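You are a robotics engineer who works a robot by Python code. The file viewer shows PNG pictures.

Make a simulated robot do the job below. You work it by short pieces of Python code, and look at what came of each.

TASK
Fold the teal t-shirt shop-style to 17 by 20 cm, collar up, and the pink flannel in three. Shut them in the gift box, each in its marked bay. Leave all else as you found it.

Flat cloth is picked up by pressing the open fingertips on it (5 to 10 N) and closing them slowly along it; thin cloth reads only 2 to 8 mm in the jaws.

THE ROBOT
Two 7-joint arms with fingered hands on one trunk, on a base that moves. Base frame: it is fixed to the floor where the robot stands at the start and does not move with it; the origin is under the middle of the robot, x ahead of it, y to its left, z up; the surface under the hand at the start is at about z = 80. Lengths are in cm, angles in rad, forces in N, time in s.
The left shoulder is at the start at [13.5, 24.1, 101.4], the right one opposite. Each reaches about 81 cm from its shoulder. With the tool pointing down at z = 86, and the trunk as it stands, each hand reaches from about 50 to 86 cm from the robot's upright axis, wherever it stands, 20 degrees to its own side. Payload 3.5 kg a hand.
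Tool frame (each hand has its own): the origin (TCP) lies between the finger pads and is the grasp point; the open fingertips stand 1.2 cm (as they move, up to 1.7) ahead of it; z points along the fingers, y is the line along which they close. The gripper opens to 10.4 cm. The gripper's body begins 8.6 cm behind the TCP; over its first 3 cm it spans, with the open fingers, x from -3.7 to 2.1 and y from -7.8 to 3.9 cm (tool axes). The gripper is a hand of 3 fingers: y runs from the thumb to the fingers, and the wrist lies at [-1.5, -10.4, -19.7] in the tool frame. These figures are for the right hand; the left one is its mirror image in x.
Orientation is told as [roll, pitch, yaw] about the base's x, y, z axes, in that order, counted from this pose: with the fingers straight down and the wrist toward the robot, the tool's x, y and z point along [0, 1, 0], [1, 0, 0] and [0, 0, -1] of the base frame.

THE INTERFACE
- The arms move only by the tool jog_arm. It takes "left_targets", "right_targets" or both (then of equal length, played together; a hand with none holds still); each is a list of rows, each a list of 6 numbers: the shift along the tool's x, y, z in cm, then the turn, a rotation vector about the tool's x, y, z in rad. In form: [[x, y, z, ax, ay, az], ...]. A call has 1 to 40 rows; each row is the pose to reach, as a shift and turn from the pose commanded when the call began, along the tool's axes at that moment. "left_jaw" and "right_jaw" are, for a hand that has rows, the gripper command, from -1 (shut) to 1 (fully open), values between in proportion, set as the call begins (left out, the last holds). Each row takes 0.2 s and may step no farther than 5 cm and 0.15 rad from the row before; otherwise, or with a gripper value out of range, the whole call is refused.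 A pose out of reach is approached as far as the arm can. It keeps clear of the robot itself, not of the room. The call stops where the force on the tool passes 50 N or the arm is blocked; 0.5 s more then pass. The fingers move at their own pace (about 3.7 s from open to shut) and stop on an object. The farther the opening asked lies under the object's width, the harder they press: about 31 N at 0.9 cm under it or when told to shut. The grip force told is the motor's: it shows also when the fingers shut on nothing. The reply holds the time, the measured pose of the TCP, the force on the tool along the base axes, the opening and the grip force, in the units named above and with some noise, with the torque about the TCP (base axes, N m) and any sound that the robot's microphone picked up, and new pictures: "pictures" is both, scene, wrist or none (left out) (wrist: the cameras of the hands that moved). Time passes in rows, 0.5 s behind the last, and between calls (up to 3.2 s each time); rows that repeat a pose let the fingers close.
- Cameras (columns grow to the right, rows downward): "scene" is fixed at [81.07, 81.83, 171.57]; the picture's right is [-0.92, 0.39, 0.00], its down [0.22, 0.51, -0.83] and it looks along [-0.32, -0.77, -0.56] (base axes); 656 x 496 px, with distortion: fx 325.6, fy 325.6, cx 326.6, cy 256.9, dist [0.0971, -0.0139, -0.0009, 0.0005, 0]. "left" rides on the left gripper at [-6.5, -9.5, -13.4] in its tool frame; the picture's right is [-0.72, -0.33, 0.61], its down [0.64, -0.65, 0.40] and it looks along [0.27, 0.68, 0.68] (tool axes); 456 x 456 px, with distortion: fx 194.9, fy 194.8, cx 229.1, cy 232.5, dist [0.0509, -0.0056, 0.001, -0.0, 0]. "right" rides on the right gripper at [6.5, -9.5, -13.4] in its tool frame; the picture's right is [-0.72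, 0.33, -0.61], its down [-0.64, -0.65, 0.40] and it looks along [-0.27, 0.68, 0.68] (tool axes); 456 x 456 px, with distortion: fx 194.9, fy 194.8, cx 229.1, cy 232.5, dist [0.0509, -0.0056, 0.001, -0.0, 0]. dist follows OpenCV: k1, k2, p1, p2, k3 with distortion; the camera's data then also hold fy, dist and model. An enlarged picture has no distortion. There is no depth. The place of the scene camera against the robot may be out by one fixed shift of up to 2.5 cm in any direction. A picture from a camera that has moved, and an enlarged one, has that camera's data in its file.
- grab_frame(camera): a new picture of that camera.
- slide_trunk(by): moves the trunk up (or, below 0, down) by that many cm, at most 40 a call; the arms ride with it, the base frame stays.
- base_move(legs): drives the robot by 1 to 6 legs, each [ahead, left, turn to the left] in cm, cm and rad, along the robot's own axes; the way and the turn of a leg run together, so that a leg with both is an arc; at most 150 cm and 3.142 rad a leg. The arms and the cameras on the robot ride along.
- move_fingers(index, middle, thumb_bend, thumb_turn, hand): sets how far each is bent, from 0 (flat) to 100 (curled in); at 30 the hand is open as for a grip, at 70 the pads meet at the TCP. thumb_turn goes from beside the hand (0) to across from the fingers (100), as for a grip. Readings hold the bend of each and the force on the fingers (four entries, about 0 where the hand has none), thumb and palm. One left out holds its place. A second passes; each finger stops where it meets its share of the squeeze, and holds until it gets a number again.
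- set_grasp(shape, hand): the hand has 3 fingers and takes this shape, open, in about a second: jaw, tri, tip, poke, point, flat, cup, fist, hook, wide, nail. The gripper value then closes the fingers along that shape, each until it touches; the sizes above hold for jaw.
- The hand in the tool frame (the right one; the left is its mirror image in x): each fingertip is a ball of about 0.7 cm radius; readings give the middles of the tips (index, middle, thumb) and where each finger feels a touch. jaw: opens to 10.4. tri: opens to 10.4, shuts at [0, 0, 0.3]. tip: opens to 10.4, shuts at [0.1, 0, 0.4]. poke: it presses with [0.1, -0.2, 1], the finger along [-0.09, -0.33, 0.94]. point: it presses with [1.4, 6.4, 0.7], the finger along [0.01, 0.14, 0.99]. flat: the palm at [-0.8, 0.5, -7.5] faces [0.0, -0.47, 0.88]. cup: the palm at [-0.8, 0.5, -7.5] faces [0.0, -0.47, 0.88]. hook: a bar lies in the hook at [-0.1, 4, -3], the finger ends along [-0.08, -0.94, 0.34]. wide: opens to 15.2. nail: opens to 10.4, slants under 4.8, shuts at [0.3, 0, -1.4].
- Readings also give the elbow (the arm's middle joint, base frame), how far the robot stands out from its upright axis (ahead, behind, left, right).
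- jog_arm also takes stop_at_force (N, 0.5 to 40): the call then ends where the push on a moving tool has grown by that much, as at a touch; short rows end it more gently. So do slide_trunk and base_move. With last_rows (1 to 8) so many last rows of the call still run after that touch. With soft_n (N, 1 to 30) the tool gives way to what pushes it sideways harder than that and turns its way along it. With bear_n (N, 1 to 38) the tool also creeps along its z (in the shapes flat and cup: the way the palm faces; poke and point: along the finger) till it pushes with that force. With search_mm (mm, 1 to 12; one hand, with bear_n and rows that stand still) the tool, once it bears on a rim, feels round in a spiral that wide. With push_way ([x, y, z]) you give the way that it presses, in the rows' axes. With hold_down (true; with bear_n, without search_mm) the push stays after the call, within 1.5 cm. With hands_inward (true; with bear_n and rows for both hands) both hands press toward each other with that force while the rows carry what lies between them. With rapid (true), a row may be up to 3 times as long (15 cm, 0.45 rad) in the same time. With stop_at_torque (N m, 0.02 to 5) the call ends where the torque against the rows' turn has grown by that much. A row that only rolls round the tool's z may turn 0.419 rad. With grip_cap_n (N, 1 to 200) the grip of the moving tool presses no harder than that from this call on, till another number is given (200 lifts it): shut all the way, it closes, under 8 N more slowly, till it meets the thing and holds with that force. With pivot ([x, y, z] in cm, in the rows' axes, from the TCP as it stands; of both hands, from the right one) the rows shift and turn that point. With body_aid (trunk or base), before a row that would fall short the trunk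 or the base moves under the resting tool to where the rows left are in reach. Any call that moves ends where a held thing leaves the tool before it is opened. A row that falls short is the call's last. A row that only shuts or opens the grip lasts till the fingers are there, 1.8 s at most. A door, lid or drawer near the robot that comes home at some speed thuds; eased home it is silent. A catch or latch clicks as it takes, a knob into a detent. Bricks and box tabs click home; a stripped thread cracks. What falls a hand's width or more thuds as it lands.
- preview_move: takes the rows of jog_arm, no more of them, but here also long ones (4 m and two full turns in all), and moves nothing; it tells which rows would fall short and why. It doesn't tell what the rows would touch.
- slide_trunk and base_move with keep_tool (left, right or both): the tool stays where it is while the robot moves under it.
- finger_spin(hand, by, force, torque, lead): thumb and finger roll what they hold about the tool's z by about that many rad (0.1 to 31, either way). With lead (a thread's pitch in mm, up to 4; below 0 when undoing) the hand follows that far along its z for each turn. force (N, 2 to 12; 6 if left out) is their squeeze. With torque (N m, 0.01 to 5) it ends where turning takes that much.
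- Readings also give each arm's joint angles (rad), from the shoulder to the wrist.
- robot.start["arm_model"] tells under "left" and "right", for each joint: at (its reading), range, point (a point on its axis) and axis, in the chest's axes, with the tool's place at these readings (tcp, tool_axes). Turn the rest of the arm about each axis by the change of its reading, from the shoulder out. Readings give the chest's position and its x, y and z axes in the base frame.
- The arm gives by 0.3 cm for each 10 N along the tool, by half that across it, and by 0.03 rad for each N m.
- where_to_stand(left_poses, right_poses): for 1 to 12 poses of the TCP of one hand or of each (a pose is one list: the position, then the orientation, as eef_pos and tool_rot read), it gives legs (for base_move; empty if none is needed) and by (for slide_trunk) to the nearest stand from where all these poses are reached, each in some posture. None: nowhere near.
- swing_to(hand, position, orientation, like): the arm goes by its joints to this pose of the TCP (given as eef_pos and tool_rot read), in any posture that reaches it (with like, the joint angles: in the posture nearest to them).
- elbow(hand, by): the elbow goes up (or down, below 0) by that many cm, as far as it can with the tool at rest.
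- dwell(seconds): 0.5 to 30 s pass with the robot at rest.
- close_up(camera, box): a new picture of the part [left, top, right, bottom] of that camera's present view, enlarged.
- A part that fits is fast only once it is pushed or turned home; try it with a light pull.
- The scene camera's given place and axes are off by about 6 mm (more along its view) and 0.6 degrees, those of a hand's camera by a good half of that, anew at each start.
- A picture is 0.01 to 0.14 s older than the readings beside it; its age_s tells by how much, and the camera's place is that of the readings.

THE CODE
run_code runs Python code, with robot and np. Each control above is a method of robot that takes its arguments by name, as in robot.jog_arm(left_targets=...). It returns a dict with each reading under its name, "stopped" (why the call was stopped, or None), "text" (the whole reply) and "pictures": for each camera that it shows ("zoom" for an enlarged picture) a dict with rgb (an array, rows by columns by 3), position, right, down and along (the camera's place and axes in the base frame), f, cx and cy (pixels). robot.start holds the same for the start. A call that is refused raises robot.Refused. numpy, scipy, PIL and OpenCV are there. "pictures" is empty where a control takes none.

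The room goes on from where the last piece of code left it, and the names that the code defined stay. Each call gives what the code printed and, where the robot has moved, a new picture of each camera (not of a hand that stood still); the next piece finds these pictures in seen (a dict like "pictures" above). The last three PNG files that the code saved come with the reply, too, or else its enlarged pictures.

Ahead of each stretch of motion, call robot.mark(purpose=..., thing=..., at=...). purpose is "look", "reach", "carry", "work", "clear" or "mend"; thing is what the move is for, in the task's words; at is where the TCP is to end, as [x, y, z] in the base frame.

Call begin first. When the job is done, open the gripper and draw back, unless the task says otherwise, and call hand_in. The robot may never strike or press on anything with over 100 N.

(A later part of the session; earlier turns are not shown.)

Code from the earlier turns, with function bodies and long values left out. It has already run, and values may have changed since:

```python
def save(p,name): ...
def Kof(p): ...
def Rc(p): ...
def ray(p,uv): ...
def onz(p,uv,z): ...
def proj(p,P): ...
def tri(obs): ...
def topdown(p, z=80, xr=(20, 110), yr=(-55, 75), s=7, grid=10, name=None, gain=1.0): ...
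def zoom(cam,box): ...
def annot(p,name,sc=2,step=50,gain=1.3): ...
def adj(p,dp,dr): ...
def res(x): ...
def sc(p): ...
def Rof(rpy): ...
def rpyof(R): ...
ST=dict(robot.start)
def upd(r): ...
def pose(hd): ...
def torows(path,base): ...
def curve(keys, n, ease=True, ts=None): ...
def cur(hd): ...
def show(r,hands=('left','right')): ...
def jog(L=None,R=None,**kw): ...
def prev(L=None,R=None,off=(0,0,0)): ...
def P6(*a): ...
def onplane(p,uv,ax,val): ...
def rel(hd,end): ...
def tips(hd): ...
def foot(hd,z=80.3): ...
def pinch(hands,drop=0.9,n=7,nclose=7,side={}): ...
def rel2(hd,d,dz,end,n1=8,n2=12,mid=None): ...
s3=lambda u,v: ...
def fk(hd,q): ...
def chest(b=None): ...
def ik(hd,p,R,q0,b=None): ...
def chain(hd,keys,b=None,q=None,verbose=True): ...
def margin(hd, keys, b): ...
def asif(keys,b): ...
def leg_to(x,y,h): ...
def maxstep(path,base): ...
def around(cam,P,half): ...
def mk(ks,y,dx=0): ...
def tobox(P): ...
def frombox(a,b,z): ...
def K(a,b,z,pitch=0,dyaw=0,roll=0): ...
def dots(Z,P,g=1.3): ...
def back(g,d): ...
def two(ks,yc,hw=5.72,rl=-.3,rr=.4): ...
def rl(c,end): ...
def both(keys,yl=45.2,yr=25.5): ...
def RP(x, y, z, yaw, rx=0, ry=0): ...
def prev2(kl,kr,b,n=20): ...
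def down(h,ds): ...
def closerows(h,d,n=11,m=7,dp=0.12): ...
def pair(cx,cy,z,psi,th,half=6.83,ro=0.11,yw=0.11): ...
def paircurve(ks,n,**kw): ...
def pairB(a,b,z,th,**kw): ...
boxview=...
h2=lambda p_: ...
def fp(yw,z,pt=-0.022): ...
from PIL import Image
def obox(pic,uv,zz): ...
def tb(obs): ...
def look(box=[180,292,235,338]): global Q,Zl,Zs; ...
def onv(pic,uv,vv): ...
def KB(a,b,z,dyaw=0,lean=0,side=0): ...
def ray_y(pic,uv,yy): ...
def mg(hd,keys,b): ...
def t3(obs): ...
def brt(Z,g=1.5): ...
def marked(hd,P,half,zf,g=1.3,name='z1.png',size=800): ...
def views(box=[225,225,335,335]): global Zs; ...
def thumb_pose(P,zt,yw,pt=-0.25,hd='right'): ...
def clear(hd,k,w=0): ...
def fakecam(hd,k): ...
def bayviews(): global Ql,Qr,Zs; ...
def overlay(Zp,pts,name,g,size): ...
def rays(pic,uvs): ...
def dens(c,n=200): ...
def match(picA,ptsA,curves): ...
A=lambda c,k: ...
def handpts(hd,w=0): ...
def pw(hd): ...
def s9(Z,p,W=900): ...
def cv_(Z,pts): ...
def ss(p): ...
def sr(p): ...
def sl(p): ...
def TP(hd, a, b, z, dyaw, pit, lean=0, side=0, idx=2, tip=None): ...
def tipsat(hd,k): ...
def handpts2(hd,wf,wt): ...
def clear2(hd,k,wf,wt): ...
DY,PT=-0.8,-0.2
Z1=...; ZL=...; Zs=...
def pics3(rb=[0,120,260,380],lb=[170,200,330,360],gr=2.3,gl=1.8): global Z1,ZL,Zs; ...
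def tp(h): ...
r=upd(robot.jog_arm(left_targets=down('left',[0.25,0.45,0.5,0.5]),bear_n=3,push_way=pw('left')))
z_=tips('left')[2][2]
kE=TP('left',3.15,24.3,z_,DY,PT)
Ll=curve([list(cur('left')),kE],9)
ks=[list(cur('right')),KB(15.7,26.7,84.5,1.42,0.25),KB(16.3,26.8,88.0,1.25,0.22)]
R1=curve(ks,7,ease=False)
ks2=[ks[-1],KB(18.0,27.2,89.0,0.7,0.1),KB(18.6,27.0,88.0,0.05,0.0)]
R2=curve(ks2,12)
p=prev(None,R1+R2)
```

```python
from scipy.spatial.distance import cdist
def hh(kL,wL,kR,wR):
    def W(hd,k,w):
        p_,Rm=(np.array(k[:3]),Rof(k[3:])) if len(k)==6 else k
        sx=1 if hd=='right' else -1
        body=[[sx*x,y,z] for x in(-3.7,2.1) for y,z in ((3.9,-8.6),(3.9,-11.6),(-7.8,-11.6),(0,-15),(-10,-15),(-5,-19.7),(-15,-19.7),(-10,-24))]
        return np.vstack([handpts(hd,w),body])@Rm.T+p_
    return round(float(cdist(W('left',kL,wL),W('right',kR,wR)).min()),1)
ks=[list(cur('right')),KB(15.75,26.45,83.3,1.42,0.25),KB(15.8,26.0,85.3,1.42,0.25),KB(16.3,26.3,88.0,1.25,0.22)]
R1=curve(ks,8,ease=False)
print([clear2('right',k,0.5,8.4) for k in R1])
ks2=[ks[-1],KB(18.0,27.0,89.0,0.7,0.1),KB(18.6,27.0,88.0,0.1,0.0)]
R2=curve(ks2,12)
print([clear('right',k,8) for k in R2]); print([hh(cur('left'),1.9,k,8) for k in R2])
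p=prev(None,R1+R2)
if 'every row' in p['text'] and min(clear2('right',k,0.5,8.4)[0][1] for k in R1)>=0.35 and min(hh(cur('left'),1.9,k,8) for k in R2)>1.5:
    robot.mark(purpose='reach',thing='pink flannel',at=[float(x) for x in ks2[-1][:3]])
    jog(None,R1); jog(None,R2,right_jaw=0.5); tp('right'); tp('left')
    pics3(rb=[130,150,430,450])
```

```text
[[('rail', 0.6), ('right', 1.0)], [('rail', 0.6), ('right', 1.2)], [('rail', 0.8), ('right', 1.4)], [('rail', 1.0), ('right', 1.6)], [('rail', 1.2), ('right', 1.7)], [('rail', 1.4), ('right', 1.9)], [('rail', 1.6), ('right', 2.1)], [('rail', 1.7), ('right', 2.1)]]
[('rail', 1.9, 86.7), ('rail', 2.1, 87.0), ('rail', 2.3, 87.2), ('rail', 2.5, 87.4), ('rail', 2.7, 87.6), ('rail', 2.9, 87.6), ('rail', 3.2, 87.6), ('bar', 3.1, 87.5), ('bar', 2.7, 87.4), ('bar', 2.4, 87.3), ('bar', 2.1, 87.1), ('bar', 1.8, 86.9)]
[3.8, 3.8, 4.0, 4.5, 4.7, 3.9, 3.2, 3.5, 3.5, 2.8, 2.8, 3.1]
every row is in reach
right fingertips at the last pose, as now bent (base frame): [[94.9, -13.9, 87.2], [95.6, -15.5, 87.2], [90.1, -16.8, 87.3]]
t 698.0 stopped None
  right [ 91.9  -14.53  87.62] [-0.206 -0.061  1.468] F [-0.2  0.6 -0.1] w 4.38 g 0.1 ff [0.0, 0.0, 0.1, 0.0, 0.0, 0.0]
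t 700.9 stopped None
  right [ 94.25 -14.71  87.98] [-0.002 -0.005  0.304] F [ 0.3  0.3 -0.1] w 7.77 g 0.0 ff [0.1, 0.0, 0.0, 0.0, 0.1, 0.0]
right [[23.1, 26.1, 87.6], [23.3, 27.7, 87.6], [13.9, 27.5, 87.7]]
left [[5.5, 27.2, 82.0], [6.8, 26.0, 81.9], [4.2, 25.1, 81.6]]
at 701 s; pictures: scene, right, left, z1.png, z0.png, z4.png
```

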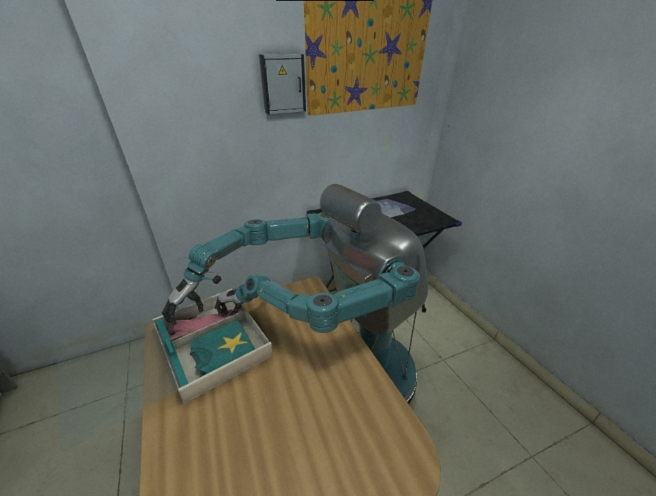

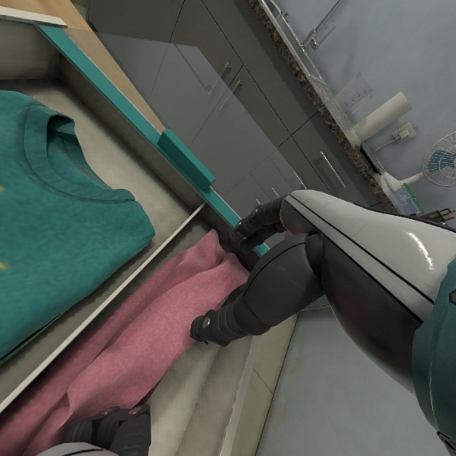

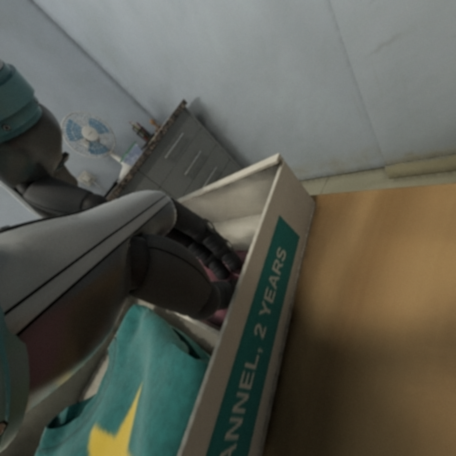

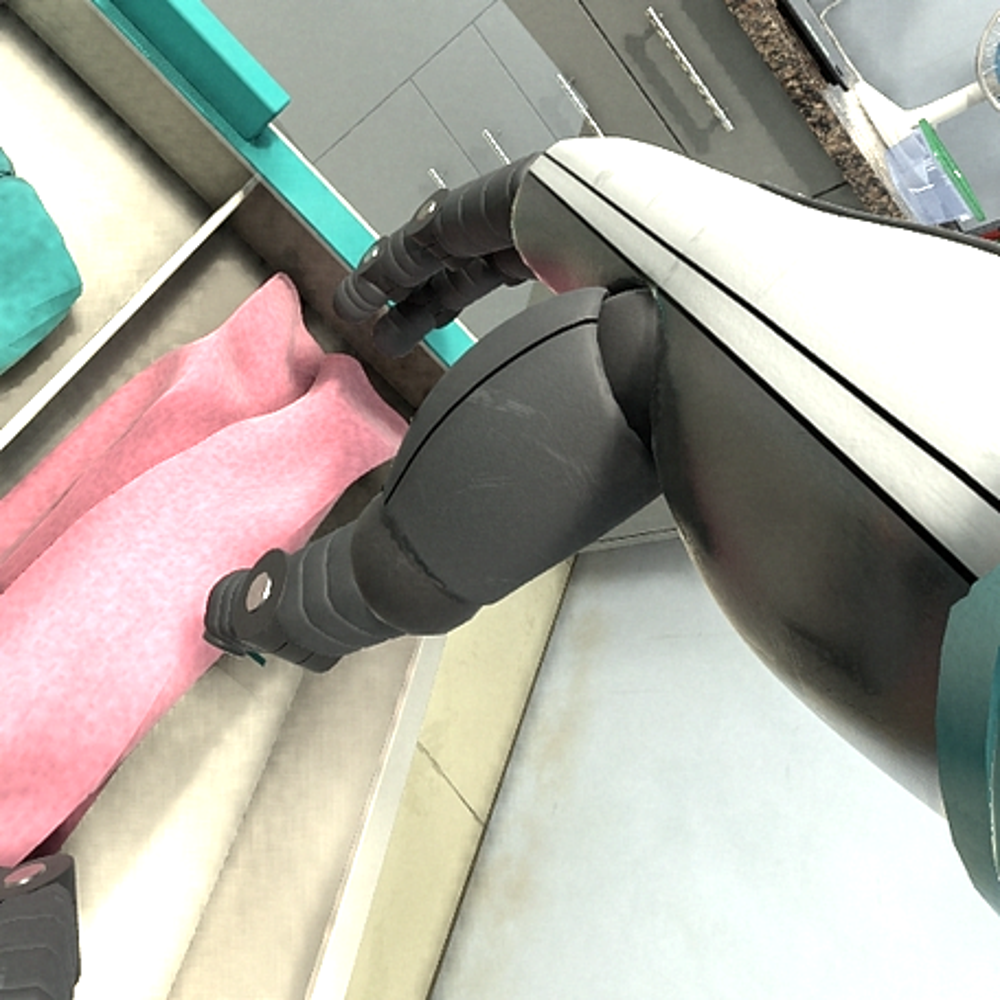

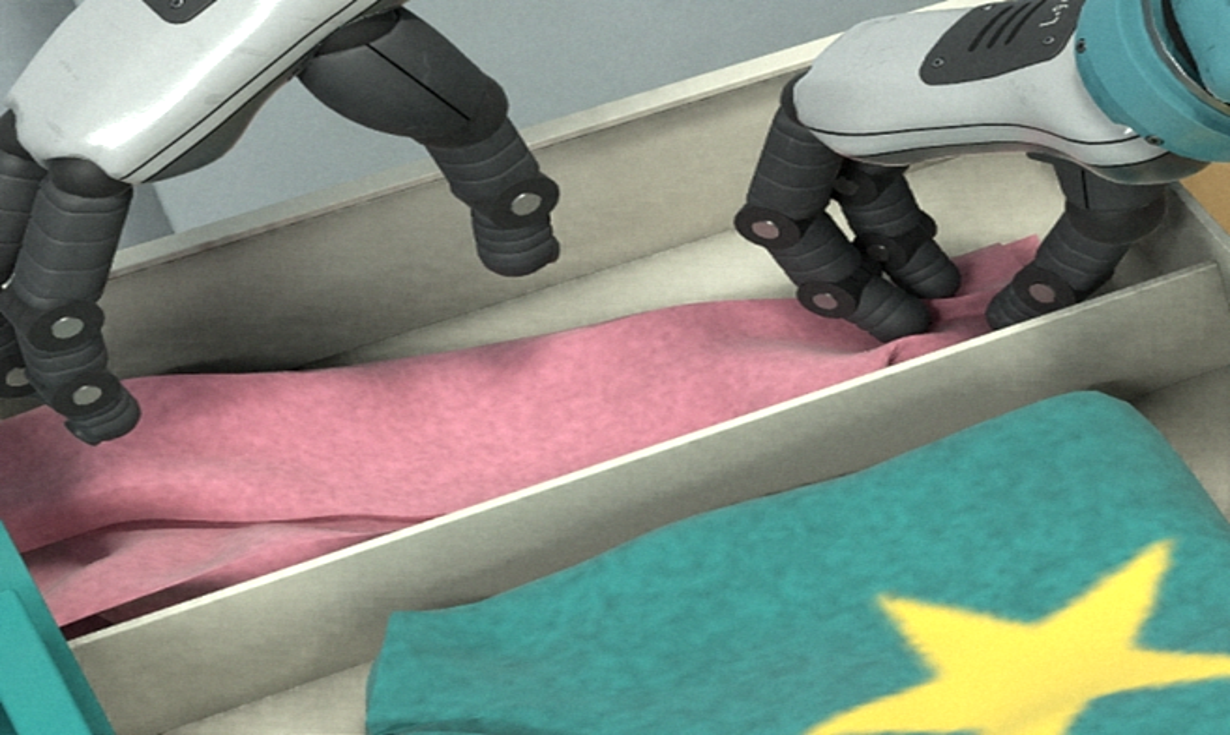

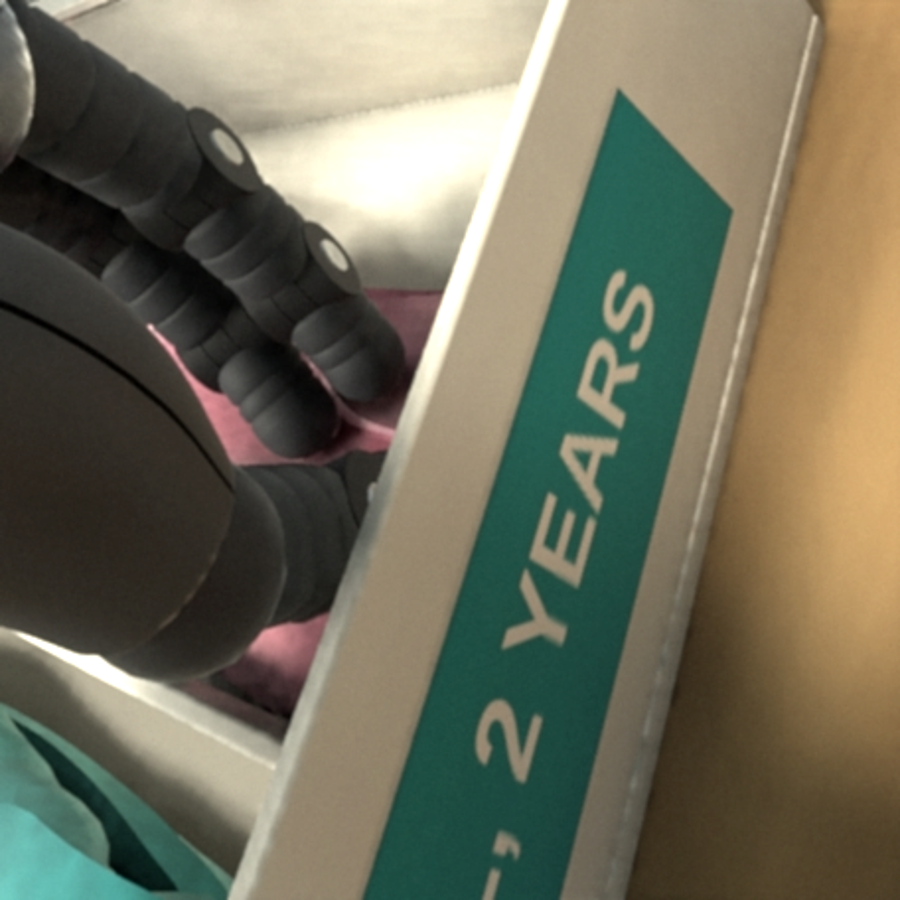

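```python
print({k:v for k,v in ST.items() if k.startswith('left') and 'joint' not in k})
print(ST['text'][:1500])
Z1=zoom('right',[0,180,276,456]); Image.fromarray(brt(Z1,1.7)).resize((1000,1000),Image.BICUBIC).save('z1.png')
Qr=robot.grab_frame(camera='right')['pictures']['right']
boxview(Qr,81.5,'z2.png',1.7,ar=(0,30),br=(19,36),s=32)
```

```text
{'left_eef_pos': [80.72, -16.43, 82.08], 'left_tool_rot': [0.002, -0.202, -0.588], 'left_ft_force': [0.5, 0.2, 0.9], 'left_ft_torque': [-0.04, 0.02, -0.03], 'left_width': 1.29, 'left_grasp_force': 1.1, 'left_shape': 'jaw', 'left_bend': [67.0, 66.0, 65.0, 100.0], 'left_finger forces': [0.1, 0.1, 0.0, 0.0, 0.0, 0.0], 'left_fingertips': [[-0.59, 1.22, 0.3], [1.19, 1.22, 0.41], [-0.01, -1.24, 0.22]], 'left_elbow': [55.3, 16.5, 102.0], 'left_mean force': [0.19, -0.19, -0.22], 'left_touch': [None, None, [-0.3, -2.53, 1.21]], 'left hand out of reach, approached as far as the arm can': 'row 12 (row 12: the arm is stretched; short by 0.1 cm and 0.0 rad)'}
t: 700.9
left_eef_pos: [80.72, -16.43, 82.08]
left_tool_rot: [0.002, -0.202, -0.588]
left_ft_force: [0.5, 0.2, 0.9]
left_ft_torque: [-0.04, 0.02, -0.03]
left_width: 1.29
left_grasp_force: 1.1
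left_shape: jaw
left_bend: [67.0, 66.0, 65.0, 100.0]
left_finger forces: [0.1, 0.1, 0.0, 0.0, 0.0, 0.0]
left_fingertips: [[-0.59, 1.22, 0.3], [1.19, 1.22, 0.41], [-0.01, -1.24, 0.22]]
left_joint angles: [1.918, 0.026, -1.681, 1.325, 1.044, -0.787, 0.808]
left_elbow: [55.3, 16.5, 102.0]
right_eef_pos: [94.25, -14.71, 87.98]
right_tool_rot: [-0.002, -0.005, 0.304]
right_ft_force: [0.3, 0.3, -0.1]
right_ft_torque: [-0.04, 0.02, -0.01]
right_width: 7.77
right_grasp_force: 0.0
right_shape: jaw
right_bend: [40.0, 40.0, 40.0, 99.0]
right_finger forces: [0.1, 0.0, 0.0, 0.0, 0.1, 0.0]
right_fingertips: [[0.56, 4.6, 0.36], [-1.11, 4.61, 0.41], [0.02, -4.71, 0.28]]
right_joint angles: [1.934, 0.356, -1.407, 0.981, 1.189, -1.166, 0.524]
right_elbow: [63.3, -36.8, 103.2]
right joints allow a turn about the tool's z of: [0.873, -0.698]
trunk travel left (down, up): [-11.6, 63.8]
robot x, y, heading: [16.2, -12.66, 0.168]
stands out: [84.0, 24.0, 30.0, 39.0]
chest position: [27.28, -10.51, 102.24]
chest axes: [[0.9346, 0.1575, -0.3188], [-0.1662, 0.9861, 0.0001], [0.3144, 0.0529, 0.9478]]
at 701 s; pictures: z1.png, z2.png
```

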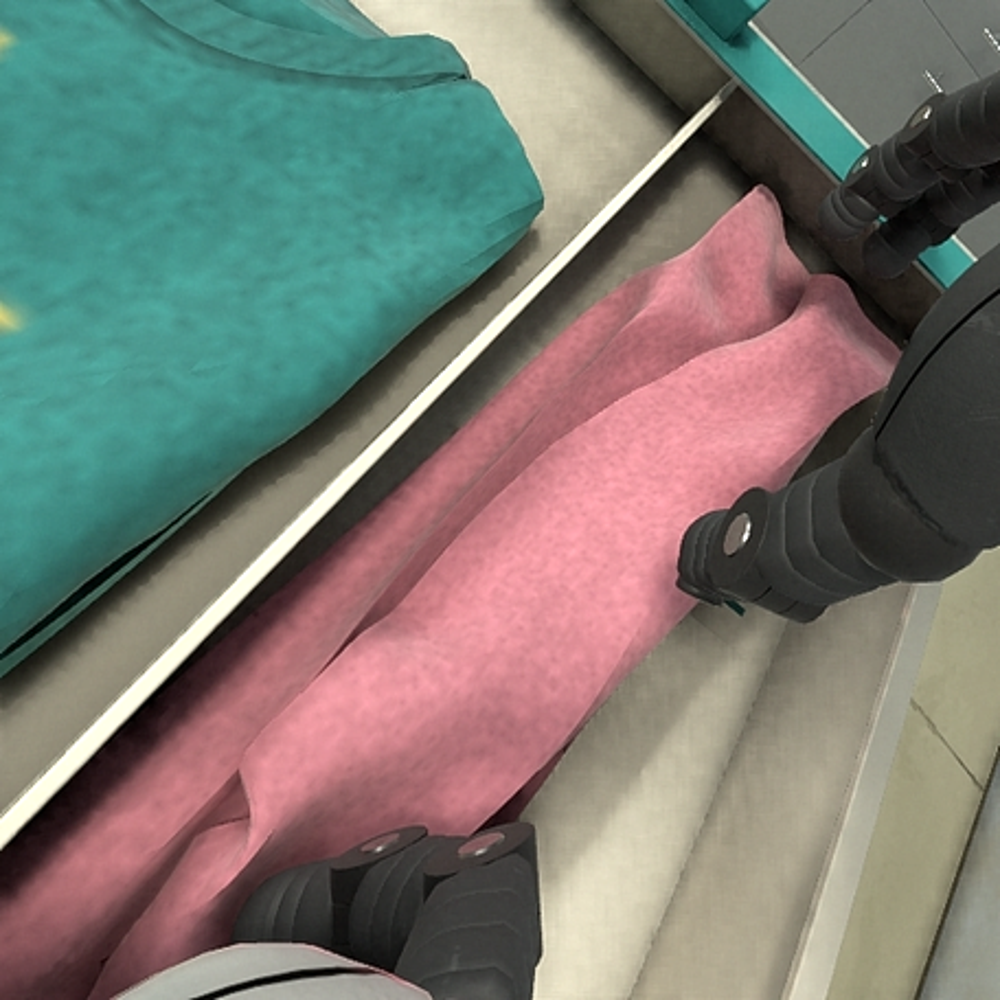

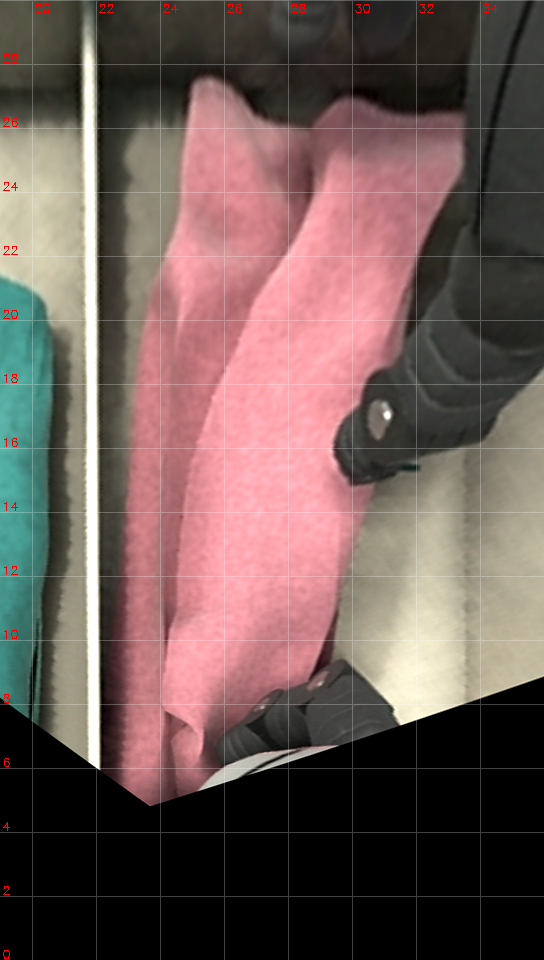

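```python
kD=KB(18.4,24.9,82.3,-0.15,0.0); print(tipsat('right',kD),clear2('right',kD,7.8,7.8),hh(cur('left'),1.9,kD,7.8))
ks=[list(cur('right')),KB(18.45,25.3,86.3,-0.1,0.0),KB(18.4,24.9,84,-0.15,0.0),kD]
Rr=curve(ks,10)
print([clear2('right',k,7.8,7.8)[0] for k in Rr]); print([hh(cur('left'),1.9,k,7.8) for k in Rr])
p=prev(None,Rr)
```

```text
[[23.0, 25.0, 81.9], [22.8, 26.7, 81.9], [13.7, 24.2, 82.0]] [('bar', 0.8), ('div', 1.2)] 1.9
[('bar', 1.9), ('bar', 1.8), ('bar', 1.6), ('bar', 1.4), ('bar', 1.1), ('bar', 1.0), ('bar', 0.9), ('bar', 0.8), ('bar', 0.8), ('bar', 0.8)]
[3.5, 3.1, 2.9, 2.8, 2.9, 2.6, 2.1, 2.0, 2.3, 1.9]
every row is in reach
right fingertips at the last pose, as now bent (base frame): [[98.1, -11.7, 81.9], [98.3, -13.4, 81.9], [88.9, -12.9, 82.0]]
at 701 s; pictures: scene
```

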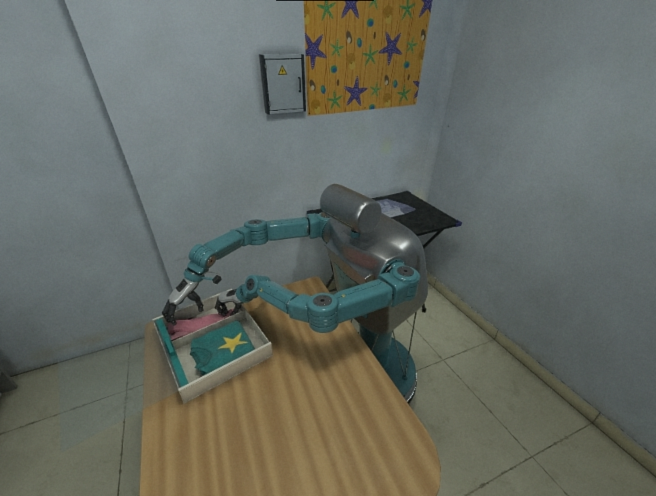

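```python
robot.mark(purpose='reach',thing='pink flannel',at=[float(x) for x in kD[:3]])
jog(None,Rr); tp('right')
robot.mark(purpose='work',thing='pink flannel',at=[float(x) for x in frombox(17.8,26.0,81.8)])
r=upd(robot.jog_arm(left_targets=down('left',[0.05,0.1,0.1,0.1]),right_targets=down('right',[0.25,0.45,0.5,0.5]),bear_n=5,left_jaw=-0.64));show(r);tp('left');tp('right')
pics3(rb=[0,180,276,456],gr=1.7)
```

```text
t 703.2 stopped None
  right [ 93.58 -12.54  82.24] [0.    0.003 0.065] F [-0.4  0.7  0. ] w 7.77 g 0.1 ff [0.0, 0.0, 0.0, 0.0, 0.0, 0.1]
right [[23.0, 24.9, 81.9], [22.8, 26.6, 81.8], [13.8, 24.1, 82.0]]
t 704.6 stopped None
  left [ 80.71 -16.48  82.03] [ 0.002 -0.204 -0.59 ] F [ 1.8 -0.6  5.5] w 2.03 g 0.0 ff [0.0, 0.0, 0.1, 0.0, 0.0, 0.0]
  right [ 93.58 -12.54  81.74] [ 0.002 -0.003  0.063] F [-0.8 -0.5  6.9] w 7.84 g 0.1 ff [0.1, 0.0, 0.0, 0.0, 0.1, 0.0]
left [[5.7, 27.5, 82.0], [6.9, 26.4, 81.9], [3.9, 25.0, 81.5]]
right [[23.0, 24.9, 81.4], [22.8, 26.6, 81.3], [13.8, 24.1, 81.4]]
at 705 s; pictures: scene, right, left, z1.png, z0.png, z4.png
```

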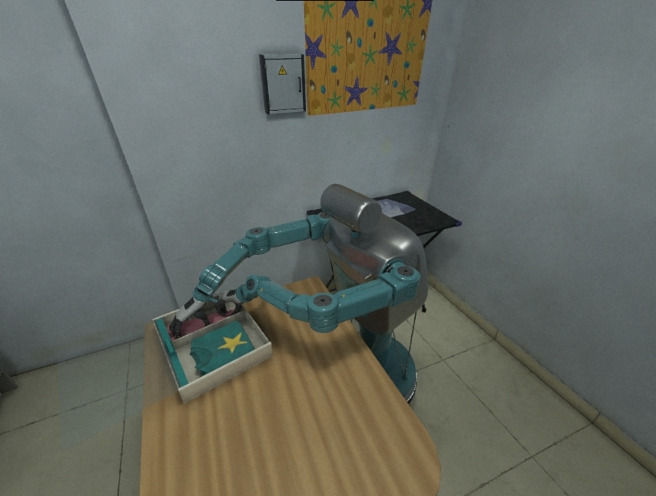

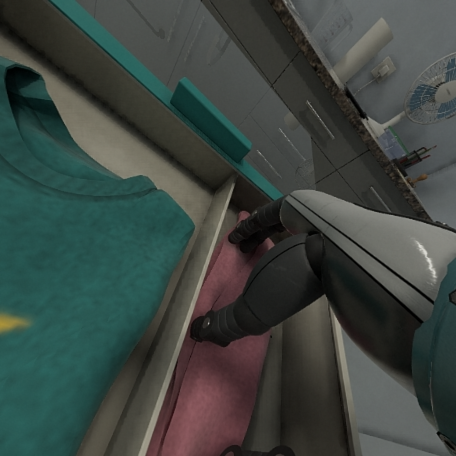

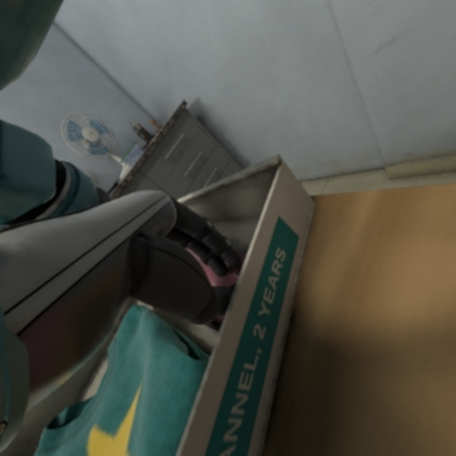

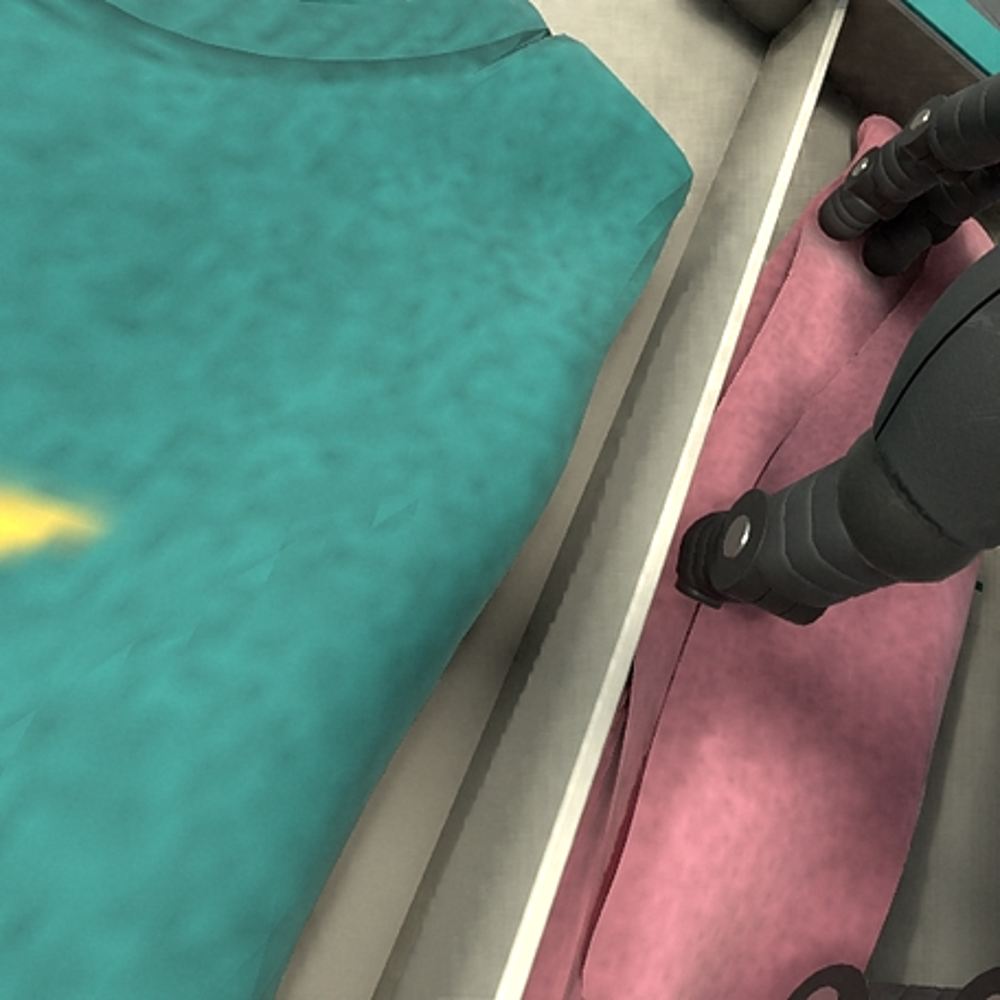

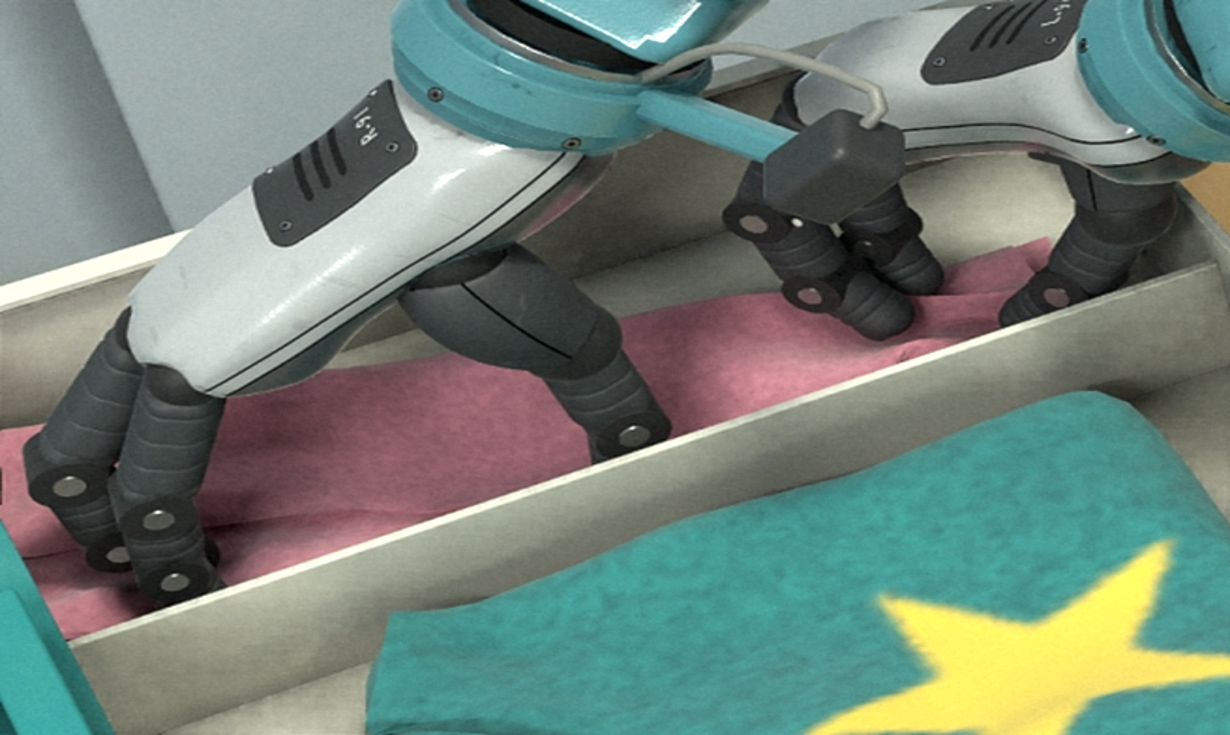

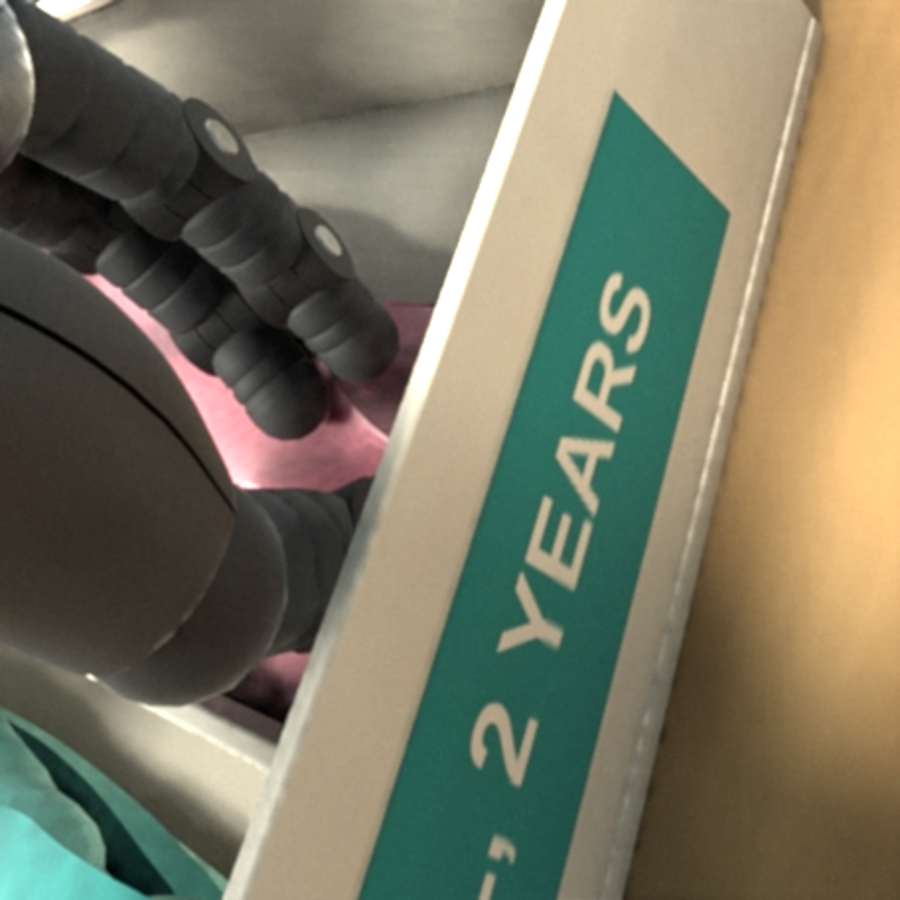

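```python
zl=cur('left')[2]; zr=cur('right')[2]
tl=tobox(cur('left')[:3])
kL=list(frombox(tl[0]-0.55,tl[1]+2.6,zl))+list(cur('left')[3:])
kR=KB(17.75,25.9,zr,0.0,0.0)
print(tipsat('left',kL),clear2('left',kL,2,2),tipsat('right',kR),hh(kL,2,kR,7.8))
Ll=curve([list(cur('left')),kL],10); Rr=curve([list(cur('right')),kR],10)
p=prev(Ll,Rr)
if 'every row' in p['text'] and clear2('left',kL,2,2)[0][1]>0.2:
    jog(Ll+[Ll[-1]],Rr+[Rr[-1]],bear_n=5);tp('left');tp('right')
    pics3(rb=[0,180,276,456],gr=1.7)
```

```text
[[5.1, 30.1, 82.0], [6.4, 29.0, 81.9], [3.4, 27.6, 81.5]] [('front', 0.2), ('rail', 1.0)] [[22.3, 25.3, 81.4], [22.4, 27.0, 81.3], [13.0, 25.9, 81.5]] 1.7
every row is in reach
left fingertips at the last pose, as now bent (base frame): [[81.8, -20.5, 81.7], [82.7, -19.1, 81.7], [79.5, -18.3, 81.2]]
right fingertips at the last pose, as now bent (base frame): [[97.5, -12.2, 80.9], [97.9, -13.9, 81.0], [88.6, -14.8, 81.2]]
at 705 s; pictures: scene
```

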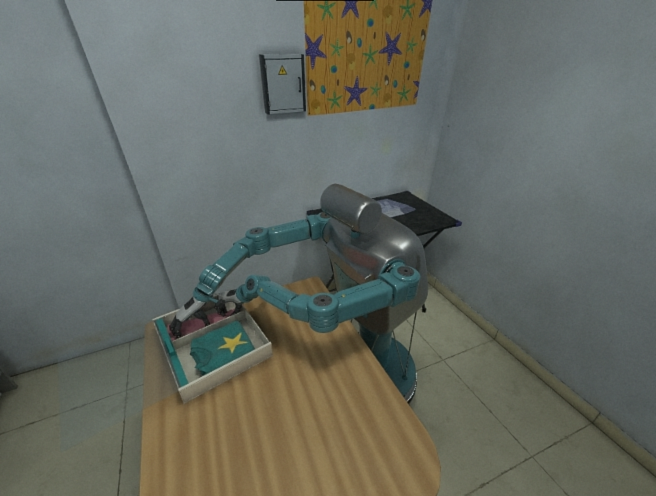

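```python
kL=list(frombox(tl[0]-0.2,tl[1]+2.6,zl))+list(cur('left')[3:])
kR=KB(18.1,25.9,zr,0.0,0.0)
print(clear2('left',kL,2,2))
Ll=curve([list(cur('left')),kL],10); Rr=curve([list(cur('right')),kR],10)
robot.mark(purpose='work',thing='pink flannel',at=[float(x) for x in kR[:3]])
jog(Ll+[Ll[-1]],Rr+[Rr[-1]],bear_n=5);tp('left');tp('right')
pics3(rb=[0,180,276,456],gr=1.7)
```

```text
[('front', 0.5), ('rail', 1.0)]
t 707.5 stopped None
  left [ 80.99 -18.99  82.11] [ 0.002 -0.201 -0.588] F [-0.9  0.7  2.8] w 1.93 g 0.0 ff [0.0, 0.1, 0.0, 0.1, 0.0, 0.0]
  right [ 93.46 -13.52  81.77] [ 0.003 -0.002  0.215] F [-0.4  2.6  5. ] w 7.84 g 0.1 ff [0.1, 0.0, 0.0, 0.0, 0.1, 0.0]
left [[5.4, 30.0, 82.0], [6.8, 29.0, 82.0], [3.5, 27.4, 81.5]]
right [[22.7, 25.2, 81.4], [22.7, 26.8, 81.4], [13.4, 25.7, 81.5]]
at 708 s; pictures: scene, right, left, z1.png, z0.png, z4.png
```

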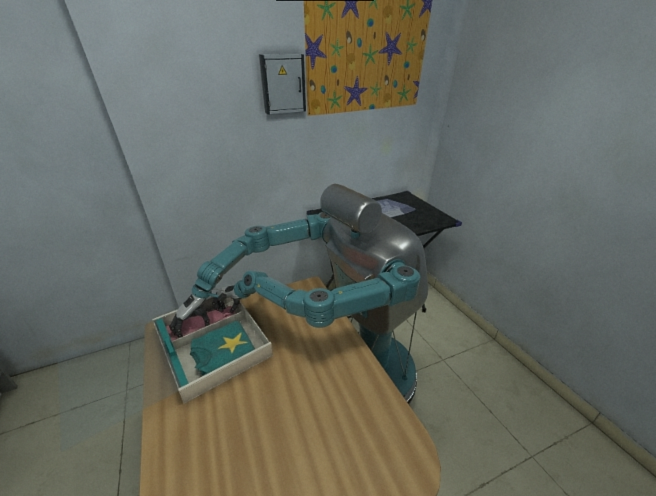

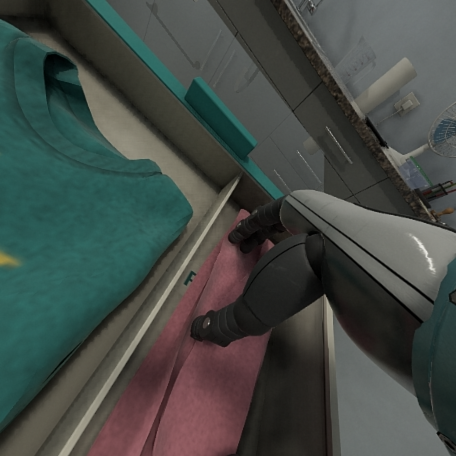

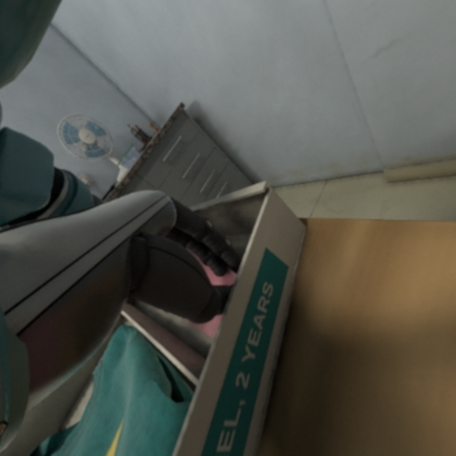

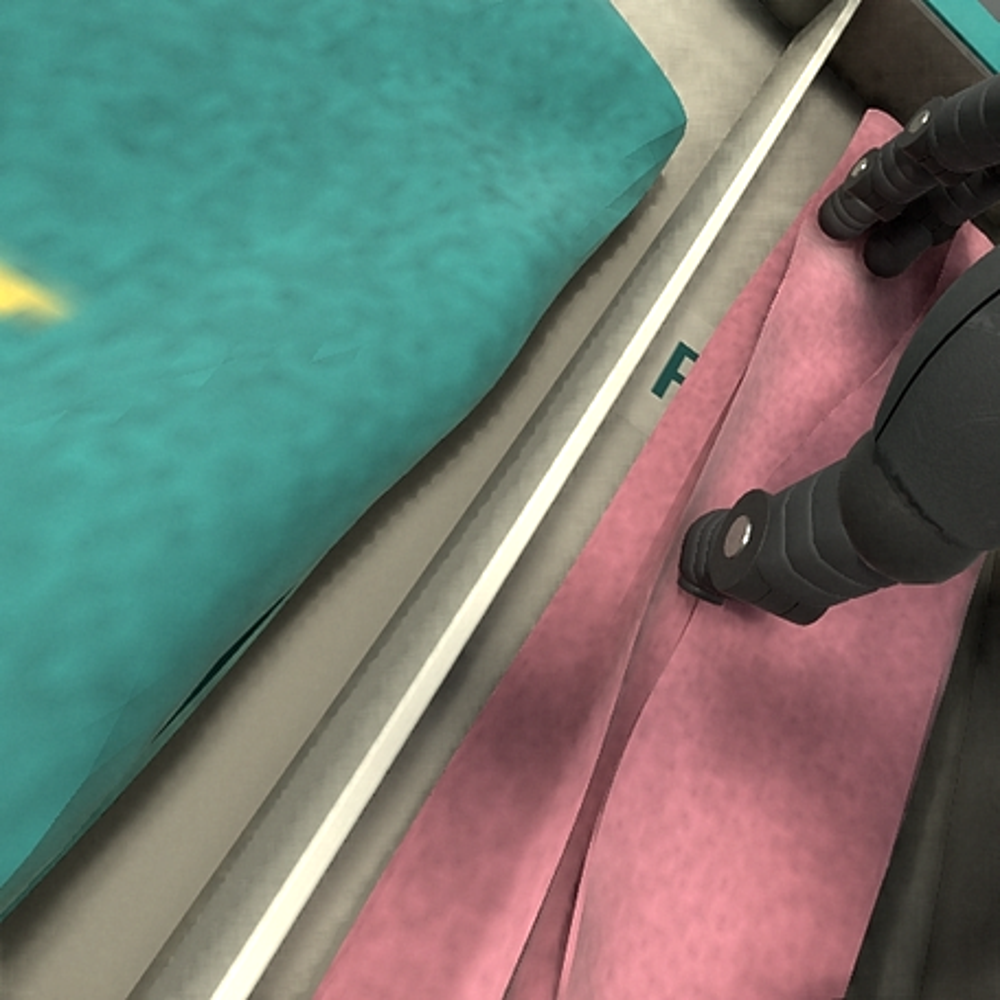

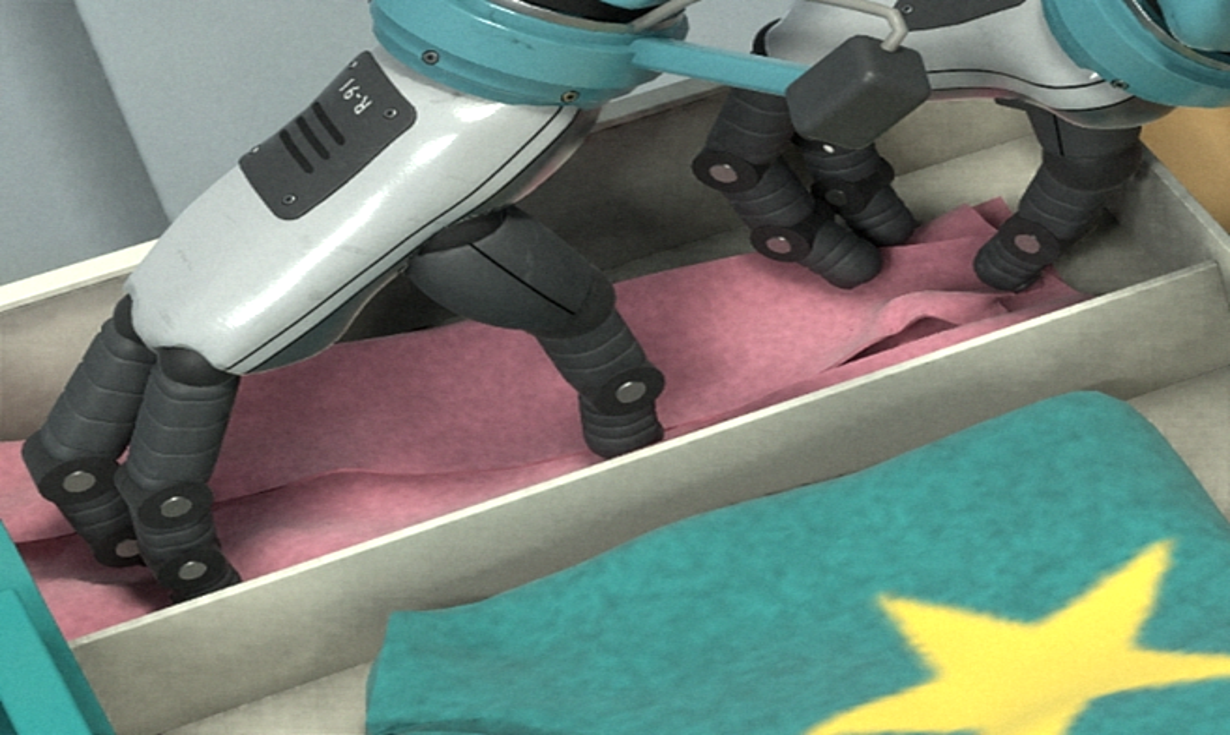

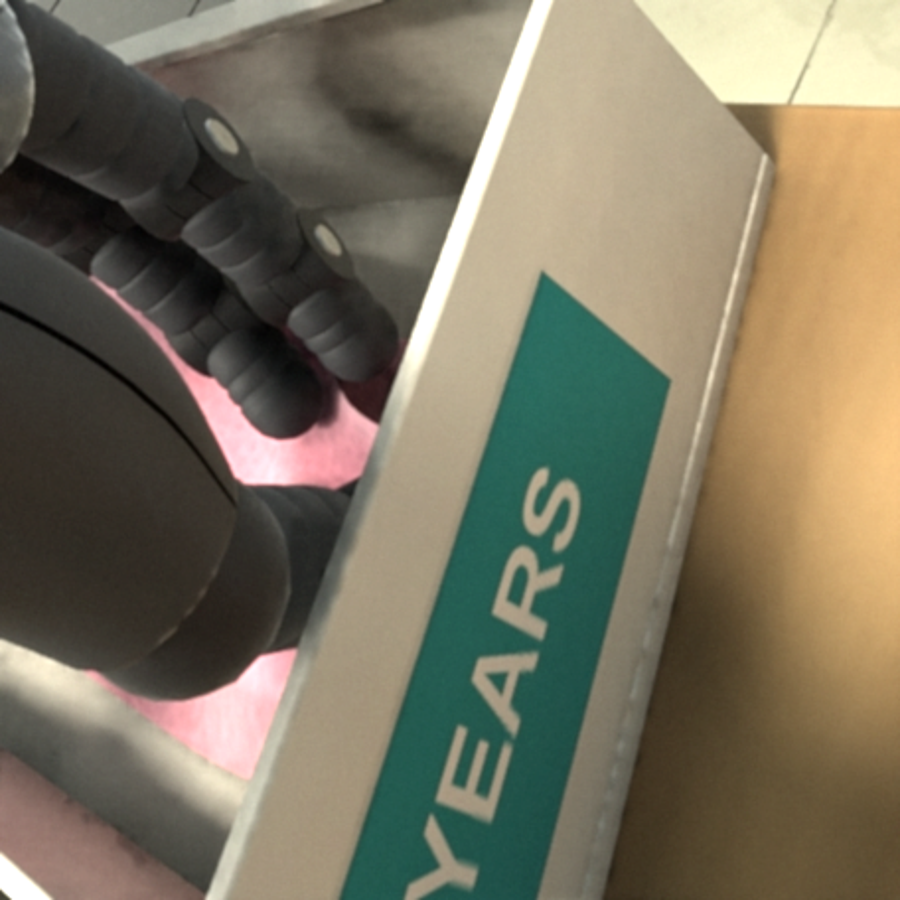

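```python
QA=robot.grab_frame(camera='right')['pictures']['right']
ks=[list(cur('right')),KB(18.1,26.0,84.0,0.0,0.0),KB(18.1,28.0,86.0,0.0,0.0),KB(18.1,30.4,86.2,0.0,0.0)]
Rr=curve(ks,9)
print([clear2('right',k,7.8,7.8)[0] for k in Rr],[hh(cur('left'),1.9,k,7.8) for k in Rr])
p=prev(None,Rr)
if 'every row' in p['text']:
    robot.mark(purpose='reach',thing='pink flannel',at=[float(x) for x in ks[-1][:3]])
    jog(None,Rr); tp('right'); tp('left')
    Z1=zoom('right',[0,180,276,456]); Image.fromarray(brt(Z1,1.9)).resize((1000,1000),Image.BICUBIC).save('z1.png')
    Qr=robot.grab_frame(camera='right')['pictures']['right']
    boxview(Qr,81.3,'z2.png',1.9,ar=(0,30),br=(19,36),s=32)
    Zs=sc(zoom('scene',[168,296,245,342])); Image.fromarray(brt(Zs,1.6)).resize((1230,735),Image.BICUBIC).save('z0.png')
```

```text
[('bar', 1.1), ('bar', 1.1), ('bar', 1.1), ('bar', 1.2), ('bar', 1.3), ('bar', 1.4), ('bar', 1.4), ('rail', 1.3), ('rail', 0.6)] [1.9, 2.4, 2.0, 2.0, 2.0, 1.7, 1.8, 2.2, 2.5]
every row is in reach
right fingertips at the last pose, as now bent (base frame): [[98.9, -16.7, 85.4], [99.2, -18.4, 85.4], [89.9, -19.2, 85.6]]
t 709.9 stopped None
  right [ 94.41 -18.27  85.82] [0.002 0.009 0.213] F [ 0.4  0.5 -0.5] w 7.84 g 0.1 ff [0.0, 0.0, 0.0, 0.0, 0.1, 0.0]
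right [[22.6, 30.0, 85.4], [22.6, 31.7, 85.4], [13.3, 30.6, 85.6]]
left [[5.4, 30.1, 82.0], [6.8, 29.1, 82.0], [3.7, 27.4, 81.5]]
at 710 s; pictures: scene, right, z1.png, z2.png, z0.png
```

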